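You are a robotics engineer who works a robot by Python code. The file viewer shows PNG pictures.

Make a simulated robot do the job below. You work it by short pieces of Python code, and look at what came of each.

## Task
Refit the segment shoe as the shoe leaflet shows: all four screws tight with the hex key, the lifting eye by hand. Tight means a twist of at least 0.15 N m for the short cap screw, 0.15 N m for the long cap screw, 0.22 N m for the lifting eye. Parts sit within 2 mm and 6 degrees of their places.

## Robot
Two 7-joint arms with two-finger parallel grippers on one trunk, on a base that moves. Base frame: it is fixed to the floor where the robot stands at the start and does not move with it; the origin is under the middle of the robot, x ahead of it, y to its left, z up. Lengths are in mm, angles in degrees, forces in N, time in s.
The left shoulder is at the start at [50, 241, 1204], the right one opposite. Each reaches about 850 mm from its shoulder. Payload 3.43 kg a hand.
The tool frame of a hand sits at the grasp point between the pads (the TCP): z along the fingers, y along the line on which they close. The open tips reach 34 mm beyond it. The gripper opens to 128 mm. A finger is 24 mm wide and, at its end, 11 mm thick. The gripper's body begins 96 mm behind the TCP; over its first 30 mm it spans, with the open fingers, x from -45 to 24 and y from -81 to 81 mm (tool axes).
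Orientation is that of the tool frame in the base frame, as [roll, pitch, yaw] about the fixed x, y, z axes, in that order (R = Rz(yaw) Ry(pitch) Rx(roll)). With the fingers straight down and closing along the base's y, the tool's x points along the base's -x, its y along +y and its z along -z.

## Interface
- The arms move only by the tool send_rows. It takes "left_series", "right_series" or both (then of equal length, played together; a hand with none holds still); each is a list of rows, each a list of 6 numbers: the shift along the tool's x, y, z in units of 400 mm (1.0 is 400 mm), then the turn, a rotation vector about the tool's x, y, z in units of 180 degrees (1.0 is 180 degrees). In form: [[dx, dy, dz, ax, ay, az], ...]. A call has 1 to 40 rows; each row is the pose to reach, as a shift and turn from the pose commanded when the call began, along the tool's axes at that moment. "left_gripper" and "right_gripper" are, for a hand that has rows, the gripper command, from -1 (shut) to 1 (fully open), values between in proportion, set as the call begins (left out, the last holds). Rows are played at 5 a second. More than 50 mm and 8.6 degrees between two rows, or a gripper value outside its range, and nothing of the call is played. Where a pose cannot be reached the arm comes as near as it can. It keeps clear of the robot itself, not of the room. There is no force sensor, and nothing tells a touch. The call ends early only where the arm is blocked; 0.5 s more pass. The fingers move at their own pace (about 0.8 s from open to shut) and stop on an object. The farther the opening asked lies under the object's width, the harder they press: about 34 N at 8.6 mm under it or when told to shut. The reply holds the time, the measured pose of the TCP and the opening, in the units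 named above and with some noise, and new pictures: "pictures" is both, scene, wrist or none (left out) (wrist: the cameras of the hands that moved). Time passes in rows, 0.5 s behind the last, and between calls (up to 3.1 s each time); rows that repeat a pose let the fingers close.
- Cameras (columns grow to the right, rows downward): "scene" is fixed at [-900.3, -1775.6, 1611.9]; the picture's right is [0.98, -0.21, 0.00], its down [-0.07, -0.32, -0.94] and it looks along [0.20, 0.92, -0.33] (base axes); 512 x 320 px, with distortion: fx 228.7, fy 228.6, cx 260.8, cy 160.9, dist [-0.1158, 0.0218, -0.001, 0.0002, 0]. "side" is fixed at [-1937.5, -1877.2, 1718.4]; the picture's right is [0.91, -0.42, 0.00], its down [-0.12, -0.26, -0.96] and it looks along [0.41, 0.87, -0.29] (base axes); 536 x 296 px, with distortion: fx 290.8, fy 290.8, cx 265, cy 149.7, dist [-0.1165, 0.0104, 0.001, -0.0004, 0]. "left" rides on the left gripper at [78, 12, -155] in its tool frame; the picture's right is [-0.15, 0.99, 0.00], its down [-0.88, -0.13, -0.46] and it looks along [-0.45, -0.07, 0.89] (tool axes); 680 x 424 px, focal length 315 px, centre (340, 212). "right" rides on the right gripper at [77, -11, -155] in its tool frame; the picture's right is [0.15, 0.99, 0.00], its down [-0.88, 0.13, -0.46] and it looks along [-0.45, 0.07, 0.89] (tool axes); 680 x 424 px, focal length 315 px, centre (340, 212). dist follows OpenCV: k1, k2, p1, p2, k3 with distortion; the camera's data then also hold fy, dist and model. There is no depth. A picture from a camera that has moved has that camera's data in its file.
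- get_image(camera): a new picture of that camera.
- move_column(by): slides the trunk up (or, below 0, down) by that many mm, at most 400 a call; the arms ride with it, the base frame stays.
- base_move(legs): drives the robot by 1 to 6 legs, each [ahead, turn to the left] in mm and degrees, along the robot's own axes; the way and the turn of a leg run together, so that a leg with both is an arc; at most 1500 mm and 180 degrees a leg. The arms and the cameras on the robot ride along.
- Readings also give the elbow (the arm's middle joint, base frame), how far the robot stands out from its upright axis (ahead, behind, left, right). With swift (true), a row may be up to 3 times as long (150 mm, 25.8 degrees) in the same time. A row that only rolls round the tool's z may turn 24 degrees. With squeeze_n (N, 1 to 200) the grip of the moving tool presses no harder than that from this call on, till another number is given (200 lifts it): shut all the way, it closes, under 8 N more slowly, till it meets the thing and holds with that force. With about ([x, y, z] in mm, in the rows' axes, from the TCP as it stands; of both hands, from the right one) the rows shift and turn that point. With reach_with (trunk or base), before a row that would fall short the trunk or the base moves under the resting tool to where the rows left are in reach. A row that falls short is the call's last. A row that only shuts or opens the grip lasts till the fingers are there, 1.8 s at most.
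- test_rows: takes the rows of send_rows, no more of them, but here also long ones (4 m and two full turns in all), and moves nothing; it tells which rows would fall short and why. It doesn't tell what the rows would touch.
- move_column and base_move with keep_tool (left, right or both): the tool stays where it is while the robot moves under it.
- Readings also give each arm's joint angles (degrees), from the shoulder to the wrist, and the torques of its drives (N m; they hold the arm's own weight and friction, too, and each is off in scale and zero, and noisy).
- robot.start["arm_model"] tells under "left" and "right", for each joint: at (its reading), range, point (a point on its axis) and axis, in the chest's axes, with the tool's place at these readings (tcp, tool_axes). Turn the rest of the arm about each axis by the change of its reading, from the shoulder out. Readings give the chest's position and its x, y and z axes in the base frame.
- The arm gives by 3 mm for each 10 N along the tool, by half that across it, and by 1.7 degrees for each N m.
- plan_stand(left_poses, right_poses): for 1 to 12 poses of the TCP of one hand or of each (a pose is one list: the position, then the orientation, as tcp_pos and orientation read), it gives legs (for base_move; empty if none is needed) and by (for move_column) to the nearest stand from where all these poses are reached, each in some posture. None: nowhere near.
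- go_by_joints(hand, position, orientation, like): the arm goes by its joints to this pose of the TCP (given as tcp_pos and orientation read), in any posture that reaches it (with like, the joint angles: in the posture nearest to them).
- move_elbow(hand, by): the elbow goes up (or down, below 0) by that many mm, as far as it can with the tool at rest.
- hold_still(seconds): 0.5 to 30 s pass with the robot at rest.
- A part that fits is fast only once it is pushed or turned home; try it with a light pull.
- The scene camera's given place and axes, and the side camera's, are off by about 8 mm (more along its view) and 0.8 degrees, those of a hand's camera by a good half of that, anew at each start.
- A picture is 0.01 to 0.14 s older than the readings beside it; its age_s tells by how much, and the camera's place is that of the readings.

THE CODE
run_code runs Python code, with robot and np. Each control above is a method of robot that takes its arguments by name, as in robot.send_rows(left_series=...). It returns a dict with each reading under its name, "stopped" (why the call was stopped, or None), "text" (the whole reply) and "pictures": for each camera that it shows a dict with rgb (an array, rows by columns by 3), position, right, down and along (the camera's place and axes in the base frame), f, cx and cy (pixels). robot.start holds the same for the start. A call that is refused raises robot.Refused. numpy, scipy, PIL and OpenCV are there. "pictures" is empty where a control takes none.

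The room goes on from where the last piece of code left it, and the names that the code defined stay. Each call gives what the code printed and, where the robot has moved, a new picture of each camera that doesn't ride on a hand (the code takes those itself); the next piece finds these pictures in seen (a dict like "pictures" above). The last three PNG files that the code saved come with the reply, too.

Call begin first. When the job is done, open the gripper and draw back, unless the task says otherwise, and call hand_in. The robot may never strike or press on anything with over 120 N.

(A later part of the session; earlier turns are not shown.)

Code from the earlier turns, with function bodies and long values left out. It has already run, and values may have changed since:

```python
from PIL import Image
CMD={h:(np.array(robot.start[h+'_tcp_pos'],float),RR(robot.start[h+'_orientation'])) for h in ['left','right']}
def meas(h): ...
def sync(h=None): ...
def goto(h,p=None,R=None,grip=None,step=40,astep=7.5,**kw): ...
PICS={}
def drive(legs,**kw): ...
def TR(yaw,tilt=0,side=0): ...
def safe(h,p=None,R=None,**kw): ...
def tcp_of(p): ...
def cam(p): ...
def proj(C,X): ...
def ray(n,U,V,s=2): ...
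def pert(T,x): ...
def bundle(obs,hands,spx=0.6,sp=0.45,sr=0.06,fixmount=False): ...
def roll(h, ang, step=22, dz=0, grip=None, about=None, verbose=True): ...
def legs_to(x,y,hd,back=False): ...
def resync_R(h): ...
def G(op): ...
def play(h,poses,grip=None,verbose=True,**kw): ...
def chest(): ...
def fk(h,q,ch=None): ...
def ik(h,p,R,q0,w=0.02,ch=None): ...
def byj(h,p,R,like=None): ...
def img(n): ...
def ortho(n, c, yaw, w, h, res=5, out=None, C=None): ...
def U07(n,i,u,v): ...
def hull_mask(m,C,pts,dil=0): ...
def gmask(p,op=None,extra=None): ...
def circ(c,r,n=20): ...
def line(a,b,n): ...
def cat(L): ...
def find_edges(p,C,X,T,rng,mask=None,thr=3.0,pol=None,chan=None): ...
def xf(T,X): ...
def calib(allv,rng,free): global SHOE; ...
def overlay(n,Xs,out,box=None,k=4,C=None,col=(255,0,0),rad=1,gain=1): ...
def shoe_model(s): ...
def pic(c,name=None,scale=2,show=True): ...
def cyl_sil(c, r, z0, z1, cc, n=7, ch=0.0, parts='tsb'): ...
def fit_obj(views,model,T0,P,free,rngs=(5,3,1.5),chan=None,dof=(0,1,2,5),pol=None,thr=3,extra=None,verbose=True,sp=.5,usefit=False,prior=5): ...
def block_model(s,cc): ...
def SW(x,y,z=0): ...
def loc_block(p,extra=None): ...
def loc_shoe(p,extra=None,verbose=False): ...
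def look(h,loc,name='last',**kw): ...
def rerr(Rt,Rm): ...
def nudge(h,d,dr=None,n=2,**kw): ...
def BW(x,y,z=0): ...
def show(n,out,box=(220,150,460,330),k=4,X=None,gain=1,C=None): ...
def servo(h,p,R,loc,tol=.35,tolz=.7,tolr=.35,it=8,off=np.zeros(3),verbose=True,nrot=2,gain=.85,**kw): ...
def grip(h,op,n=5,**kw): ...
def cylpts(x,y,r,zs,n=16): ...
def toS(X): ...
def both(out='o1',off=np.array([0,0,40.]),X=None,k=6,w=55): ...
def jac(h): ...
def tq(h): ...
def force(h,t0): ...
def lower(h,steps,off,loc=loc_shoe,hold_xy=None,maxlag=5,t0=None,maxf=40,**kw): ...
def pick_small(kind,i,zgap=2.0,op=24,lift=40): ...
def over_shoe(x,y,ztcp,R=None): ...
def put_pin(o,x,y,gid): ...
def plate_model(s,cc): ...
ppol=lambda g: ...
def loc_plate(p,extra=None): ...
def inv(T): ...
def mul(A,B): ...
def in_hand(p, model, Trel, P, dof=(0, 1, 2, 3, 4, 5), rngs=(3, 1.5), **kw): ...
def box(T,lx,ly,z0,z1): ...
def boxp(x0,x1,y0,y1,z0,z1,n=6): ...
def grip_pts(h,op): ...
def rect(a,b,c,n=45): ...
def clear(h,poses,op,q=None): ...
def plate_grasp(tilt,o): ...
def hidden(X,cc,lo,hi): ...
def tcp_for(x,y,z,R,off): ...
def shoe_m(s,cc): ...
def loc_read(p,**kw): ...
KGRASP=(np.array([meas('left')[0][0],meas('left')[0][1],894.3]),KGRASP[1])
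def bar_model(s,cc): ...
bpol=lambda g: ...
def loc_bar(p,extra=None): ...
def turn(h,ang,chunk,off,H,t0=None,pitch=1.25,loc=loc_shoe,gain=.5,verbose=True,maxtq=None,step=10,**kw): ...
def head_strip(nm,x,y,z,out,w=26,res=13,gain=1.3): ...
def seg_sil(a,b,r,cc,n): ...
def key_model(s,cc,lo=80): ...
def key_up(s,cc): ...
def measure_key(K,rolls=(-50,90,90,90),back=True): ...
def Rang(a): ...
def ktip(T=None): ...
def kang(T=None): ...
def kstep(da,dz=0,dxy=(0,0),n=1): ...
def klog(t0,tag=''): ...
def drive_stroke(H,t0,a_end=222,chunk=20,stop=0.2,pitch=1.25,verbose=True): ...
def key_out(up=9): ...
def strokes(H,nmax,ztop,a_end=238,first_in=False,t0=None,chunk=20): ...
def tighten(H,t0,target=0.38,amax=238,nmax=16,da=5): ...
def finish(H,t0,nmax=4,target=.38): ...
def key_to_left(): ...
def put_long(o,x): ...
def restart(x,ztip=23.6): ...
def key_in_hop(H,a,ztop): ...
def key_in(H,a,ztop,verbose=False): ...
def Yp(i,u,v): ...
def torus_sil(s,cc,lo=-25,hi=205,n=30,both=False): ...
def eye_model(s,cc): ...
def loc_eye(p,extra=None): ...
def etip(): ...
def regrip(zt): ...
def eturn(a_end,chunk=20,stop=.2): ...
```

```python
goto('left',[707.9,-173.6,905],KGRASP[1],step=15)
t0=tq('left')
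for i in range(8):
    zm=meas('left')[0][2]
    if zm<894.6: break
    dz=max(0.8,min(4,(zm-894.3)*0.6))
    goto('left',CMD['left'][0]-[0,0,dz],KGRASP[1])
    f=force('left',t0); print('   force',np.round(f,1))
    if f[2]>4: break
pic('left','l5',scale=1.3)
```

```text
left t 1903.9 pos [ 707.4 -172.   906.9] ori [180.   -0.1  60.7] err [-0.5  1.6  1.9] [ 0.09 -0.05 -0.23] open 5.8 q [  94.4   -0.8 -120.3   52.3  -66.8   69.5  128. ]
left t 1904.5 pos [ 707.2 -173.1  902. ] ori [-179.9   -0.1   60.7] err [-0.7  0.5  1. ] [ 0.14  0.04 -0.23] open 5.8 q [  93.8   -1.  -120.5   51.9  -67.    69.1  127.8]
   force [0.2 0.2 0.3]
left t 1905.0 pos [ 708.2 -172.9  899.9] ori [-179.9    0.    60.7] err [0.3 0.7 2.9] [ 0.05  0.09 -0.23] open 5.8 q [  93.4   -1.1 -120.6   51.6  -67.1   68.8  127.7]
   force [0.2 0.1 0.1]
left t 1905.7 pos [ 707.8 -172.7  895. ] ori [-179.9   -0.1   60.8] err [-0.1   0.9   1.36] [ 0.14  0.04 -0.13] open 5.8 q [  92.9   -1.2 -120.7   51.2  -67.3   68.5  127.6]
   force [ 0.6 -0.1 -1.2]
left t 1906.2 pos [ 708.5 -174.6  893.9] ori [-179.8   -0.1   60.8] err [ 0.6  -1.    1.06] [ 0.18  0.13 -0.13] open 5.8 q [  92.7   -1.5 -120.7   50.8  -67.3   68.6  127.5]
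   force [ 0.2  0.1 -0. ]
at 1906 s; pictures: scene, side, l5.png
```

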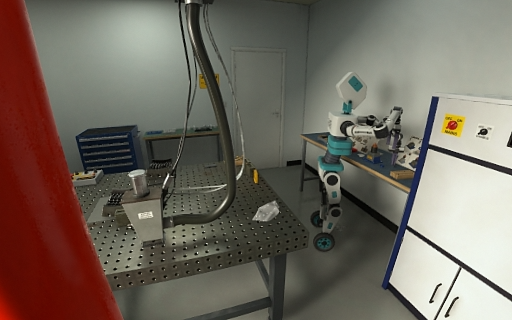

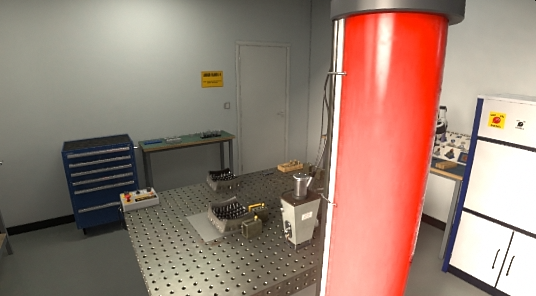

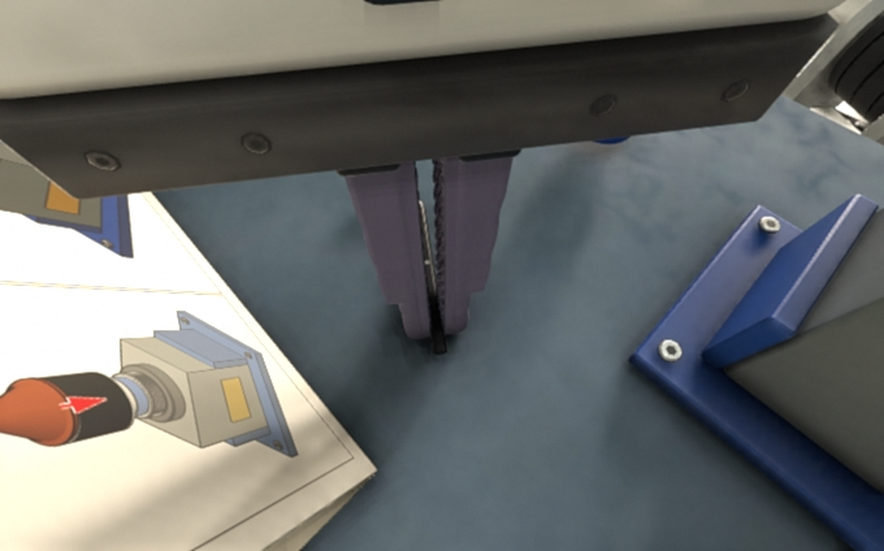

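```python
grip('left',22,6)
goto('left',CMD['left'][0]+[0,0,35],KGRASP[1],step=15)
pic('left','l6',scale=1.3)
safe('left',[691,-182,1020],KGRASP[1])
grip('left',100,5)
pic('left','l7',scale=1.3)
```

```text
opening 21.6
left t 1909.0 pos [ 708.2 -173.6  928.6] ori [-179.9   -0.1   60.8] err [0.3  0.   0.76] [ 0.14  0.04 -0.13] open 21.6 q [  96.5   -0.3 -119.3   53.3  -66.2   71.2  128.3]
left t 1910.2 pos [ 692.1 -183.6 1018.3] ori [-179.9   -0.1   60.8] err [ 1.1 -1.6 -1.7] [ 0.14  0.04 -0.13] open 21.6 q [ 105.7    0.3 -115.1   56.9  -62.8   79.   130.8]
opening 99.7
at 1912 s; pictures: scene, side, l6.png, l7.png
```

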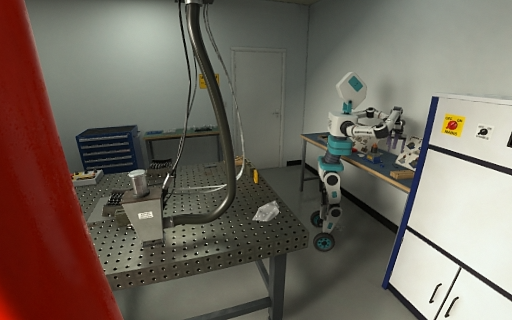

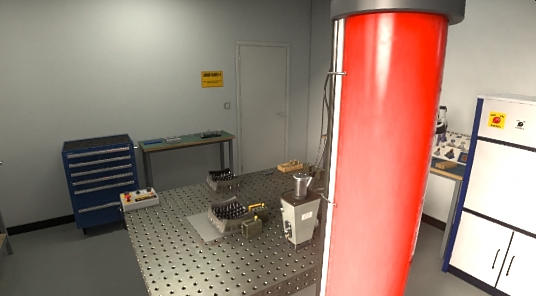

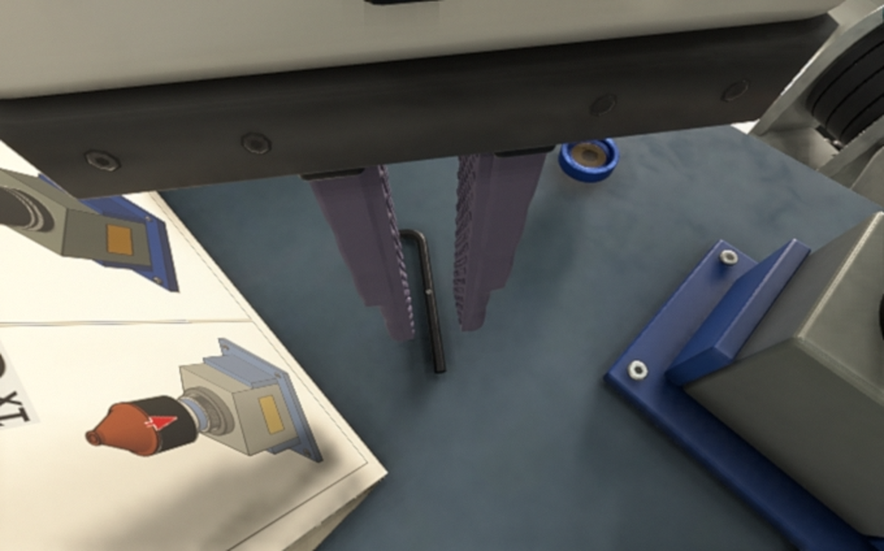

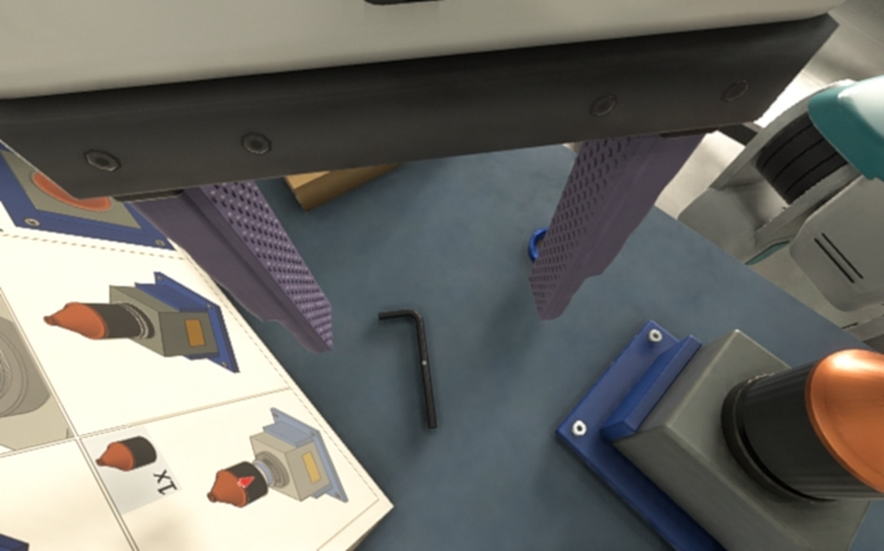

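```python
print(safe('left',[660,-170,1170],KGRASP[1]))
print(safe('left',[540,120,1190],TR(-100)))
grip('left',128,4); grip('right',128,4)
print(safe('left',[470,330,1190],TR(-40)))
pic('left','l8',scale=1.3)
```

```text
left t 1913.7 pos [ 662.7 -171.1 1172.5] ori [-179.9    0.    60.8] err [ 2.7 -1.1  2.5] [ 0.05  0.09 -0.13] open 99.7 q [ 120.     2.  -107.8   57.3  -56.3   93.6  131.9]
True
left t 1915.8 pos [ 539.6  117.2 1189.4] ori [179.8   0.2  79.9] err [-0.4 -2.8 -0.6] [-0.23 -0.16 -0.1 ] open 99.7 q [ 146.8   58.2 -112.7  123.4  -51.9   97.2  161.2]
True
opening 127.5
opening 127.7
NOT MOVED: left hand would fall short: row 2, 3, 4 (row 2: joint 1, 7 at its end (1 is at the shoulder); short by 41.0 mm and 12.0 degrees; another posture of the arm reaches the last pose; with reach_with the robot looks for a place from which the rows are in reach)
False
at 1919 s; pictures: scene, side, l8.png
```

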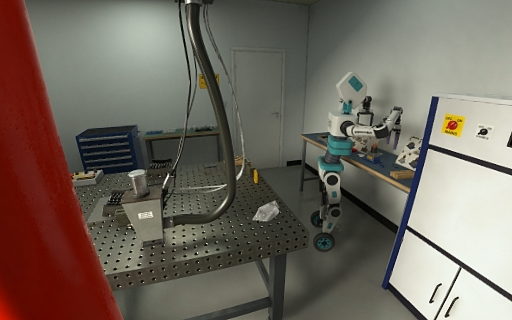

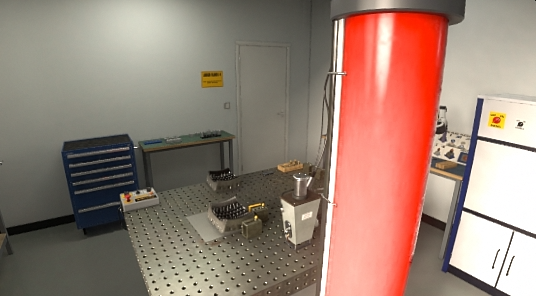

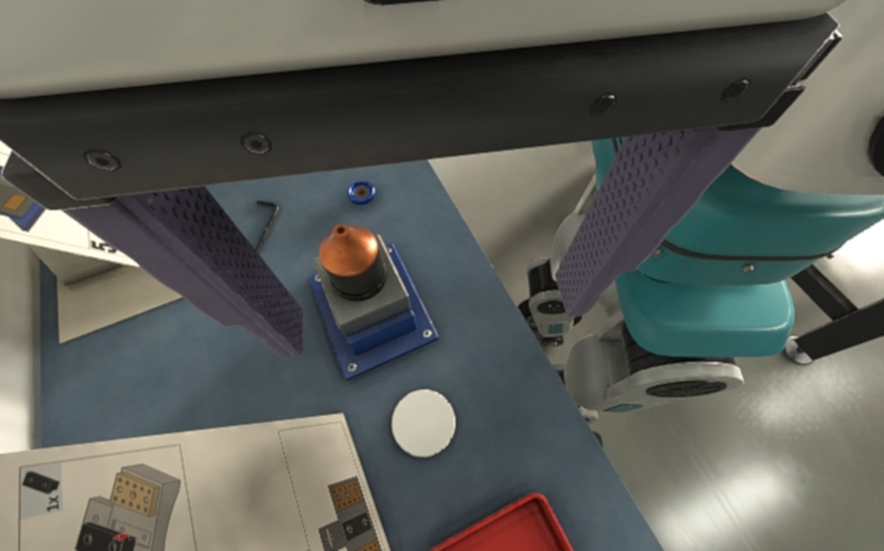

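```python
print(safe('left',[520,200,1190],TR(-180)))
print(safe('left',[500,400,1190],TR(-265)))
pic('left','l9',scale=1.8)
```

```text
left t 1921.2 pos [ 519.2  199.6 1191.5] ori [179.8   0.2   0. ] err [-0.8 -0.4  1.5] [-0.2  0.2  0. ] open 127.5 q [141.9  75.9 -99.7 128.5 -52.8 112.7  78.9]
True
NOT MOVED: left hand would fall short: row 1, 2, 3, 4, 5 (row 1: joint 1, 6 at its end (1 is at the shoulder); short by 5.0 mm and 2.0 degrees; another posture of the arm reaches the last pose; with reach_with the robot looks for a place from which the rows are in reach)
False
at 1921 s; pictures: scene, side, l9.png
```

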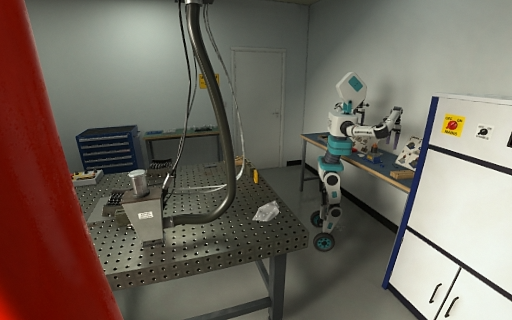

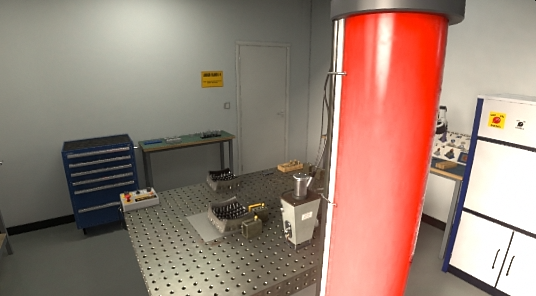

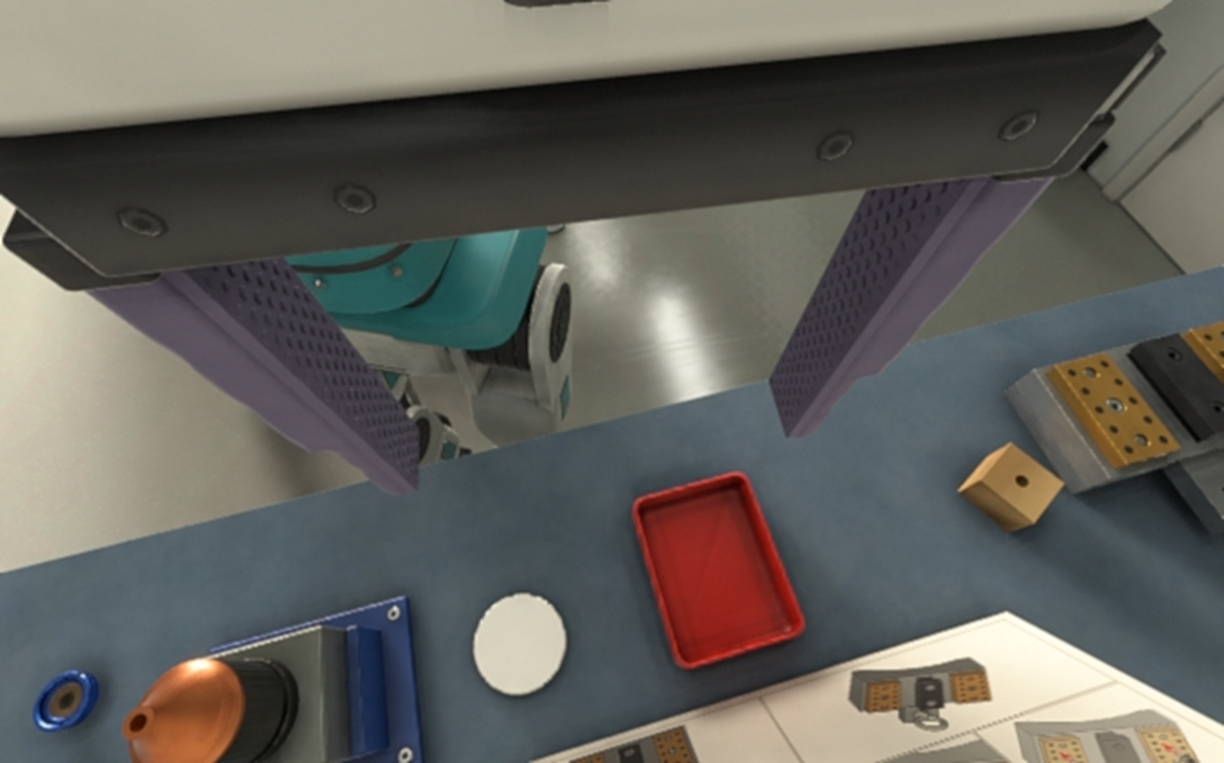

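```python
ok=safe('left',[520,200,1190],TR(-235))
if not ok: ok=safe('left',[520,200,1170],TR(-225))
p=pic('left','l10',scale=1.8)
```

```text
left t 1923.2 pos [ 518.8  198.8 1192.2] ori [179.9   0.1 -54.9] err [-1.2 -1.2  2.2] [0.02 0.14 0.1 ] open 127.5 q [137.3  76.2 -94.9 128.8 -53.2 113.6  24.6]
at 1923 s; pictures: scene, side, l10.png
```

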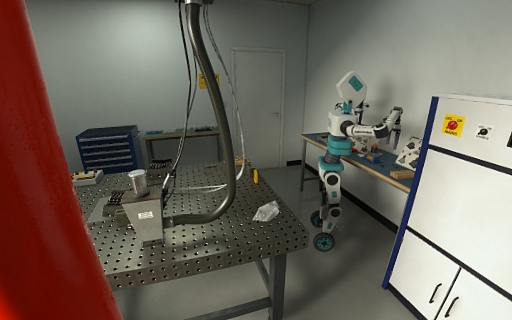

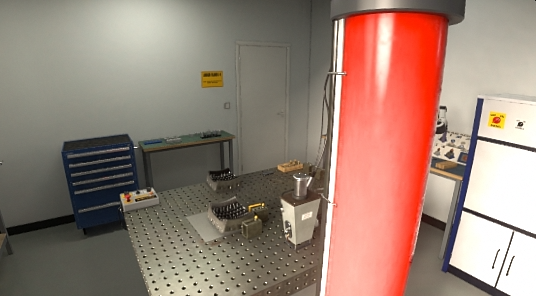

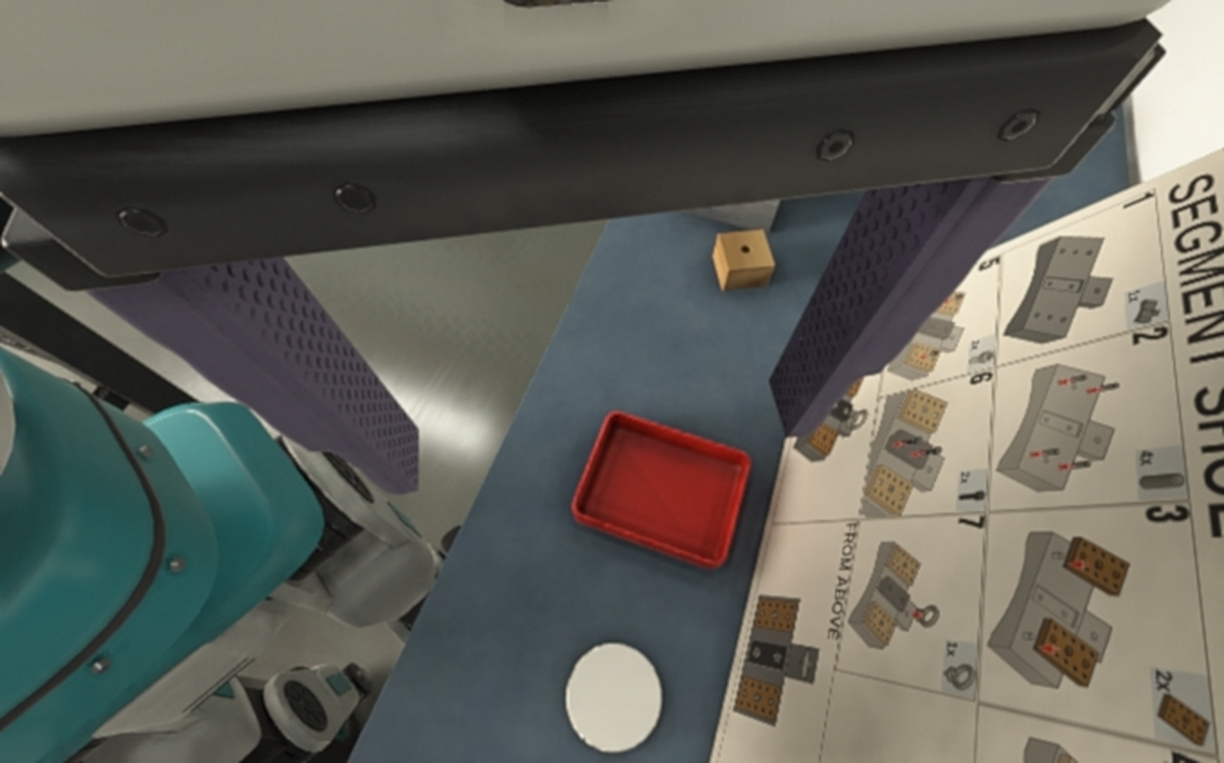

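```python
ok=safe('left',[545,300,1150],TR(-190))
if not ok: ok=safe('left',[520,200,1190],TR(-200))
p=pic('left','l11',scale=1.8)
```

```text
NOT MOVED: left hand would fall short: row 2, 3 (row 2: joint 1, 6 at its end (1 is at the shoulder); short by 24.0 mm and 10.0 degrees; another posture of the arm reaches the last pose; with reach_with the robot looks for a place from which the rows are in reach)
left t 1924.5 pos [ 518.8  199.  1192.1] ori [179.7   0.2 -19.9] err [-1.2 -1.   2.1] [-0.21  0.29  0.1 ] open 127.5 q [ 143.1   75.7 -100.6  128.1  -52.4  113.    58.8]
at 1924 s; pictures: scene, side, l11.png
```

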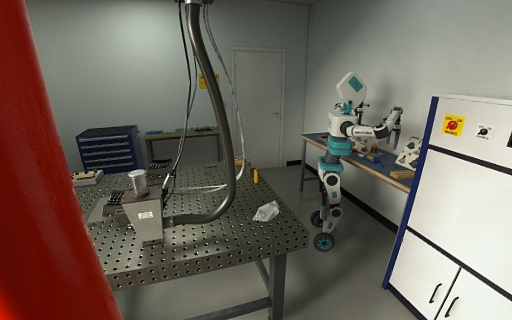

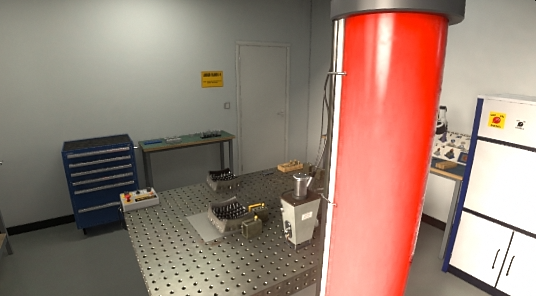

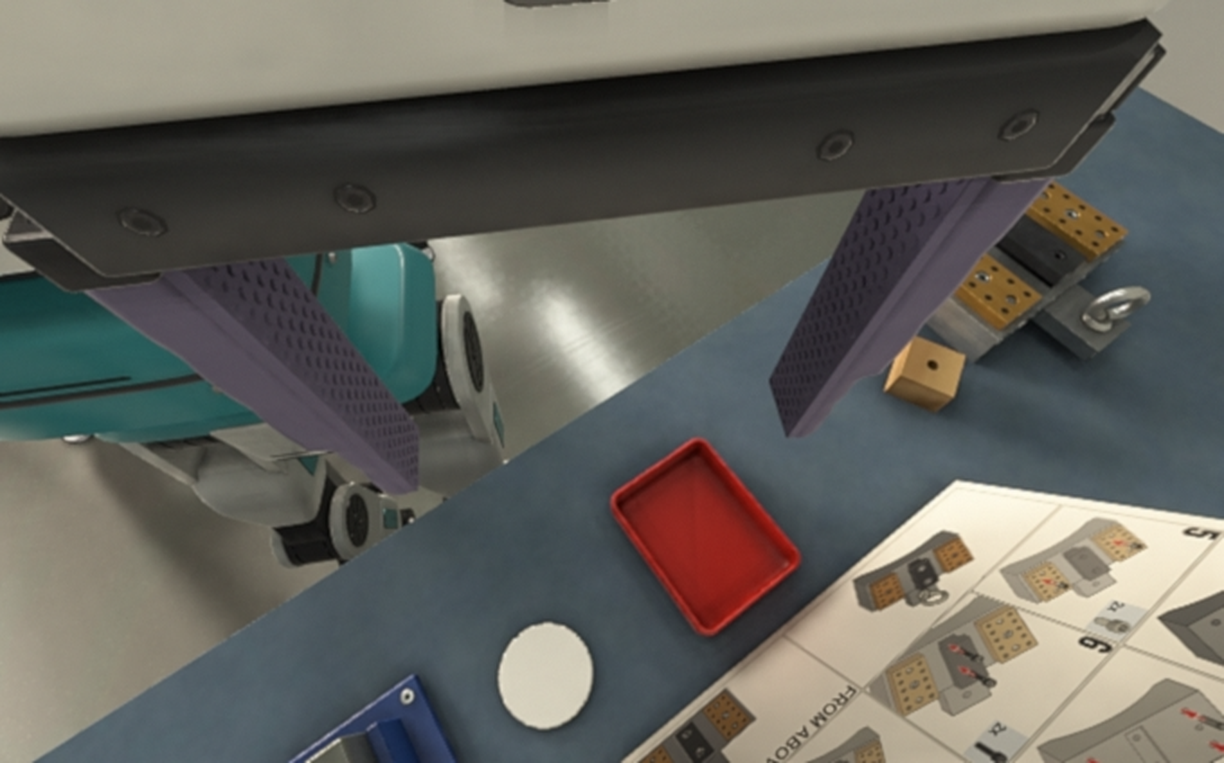

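```python
drive([[-120,0]]); sync()
pic('right','r9',scale=1.2); pic('left','l12',scale=1.2)
```

```text
robot [55.6, 36.4, -19.7] stands [415.0, 280.0, 600.0, 577.0] chest [56.0, 33.7, 1225.9]
left t 1927.0 pos [ 408.3  239.  1192. ] ori [179.9   0.1 -20. ] err [-1.2 -1.   2.1] [-0.06  0.13  0.1 ] open 127.5 q [ 143.1   75.7 -100.5  128.1  -52.4  113.    58.6]
right t 1927.0 pos [ 303.9 -367.8 1158.2] ori [-179.9    0.   160.1] err [-3.9   2.51 -1.8 ] [-0.09  0.03  0.2 ] open 127.7 q [ 110.4   64.3  -80.9  114.6  -69.7  110.7 -124.9]
at 1927 s; pictures: scene, side, r9.png, l12.png
```

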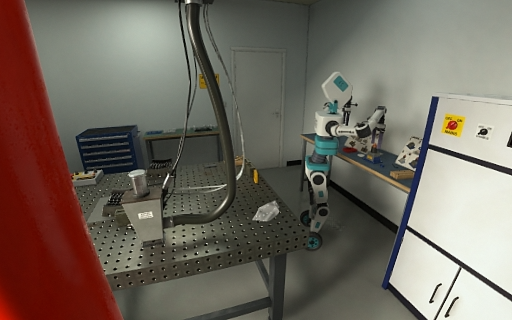

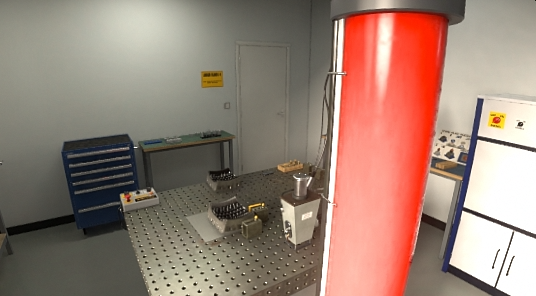

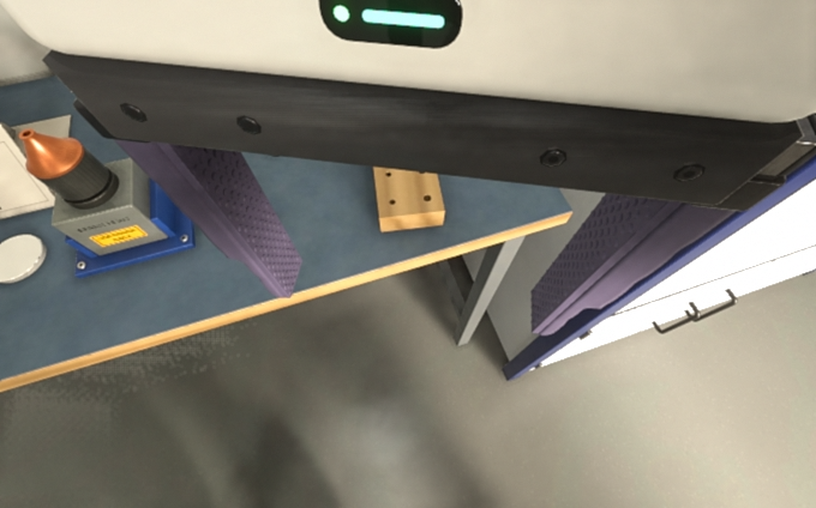

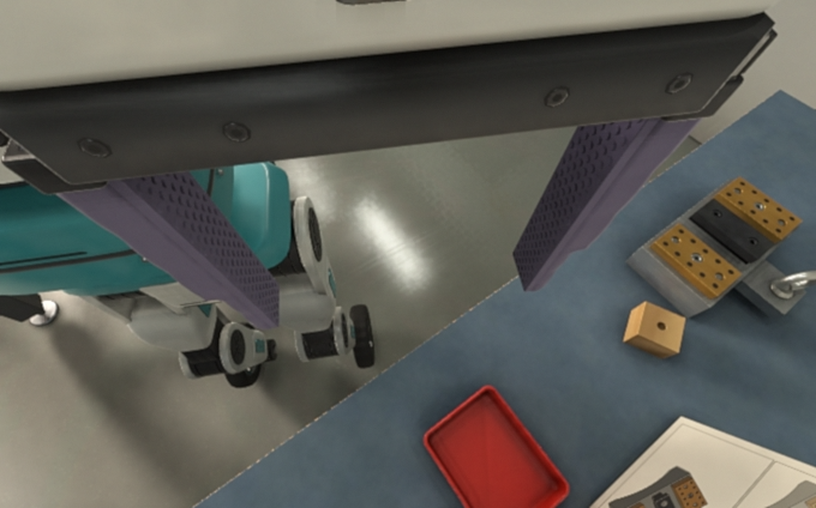

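Request:
hand_in()

```text
Handed in.
```

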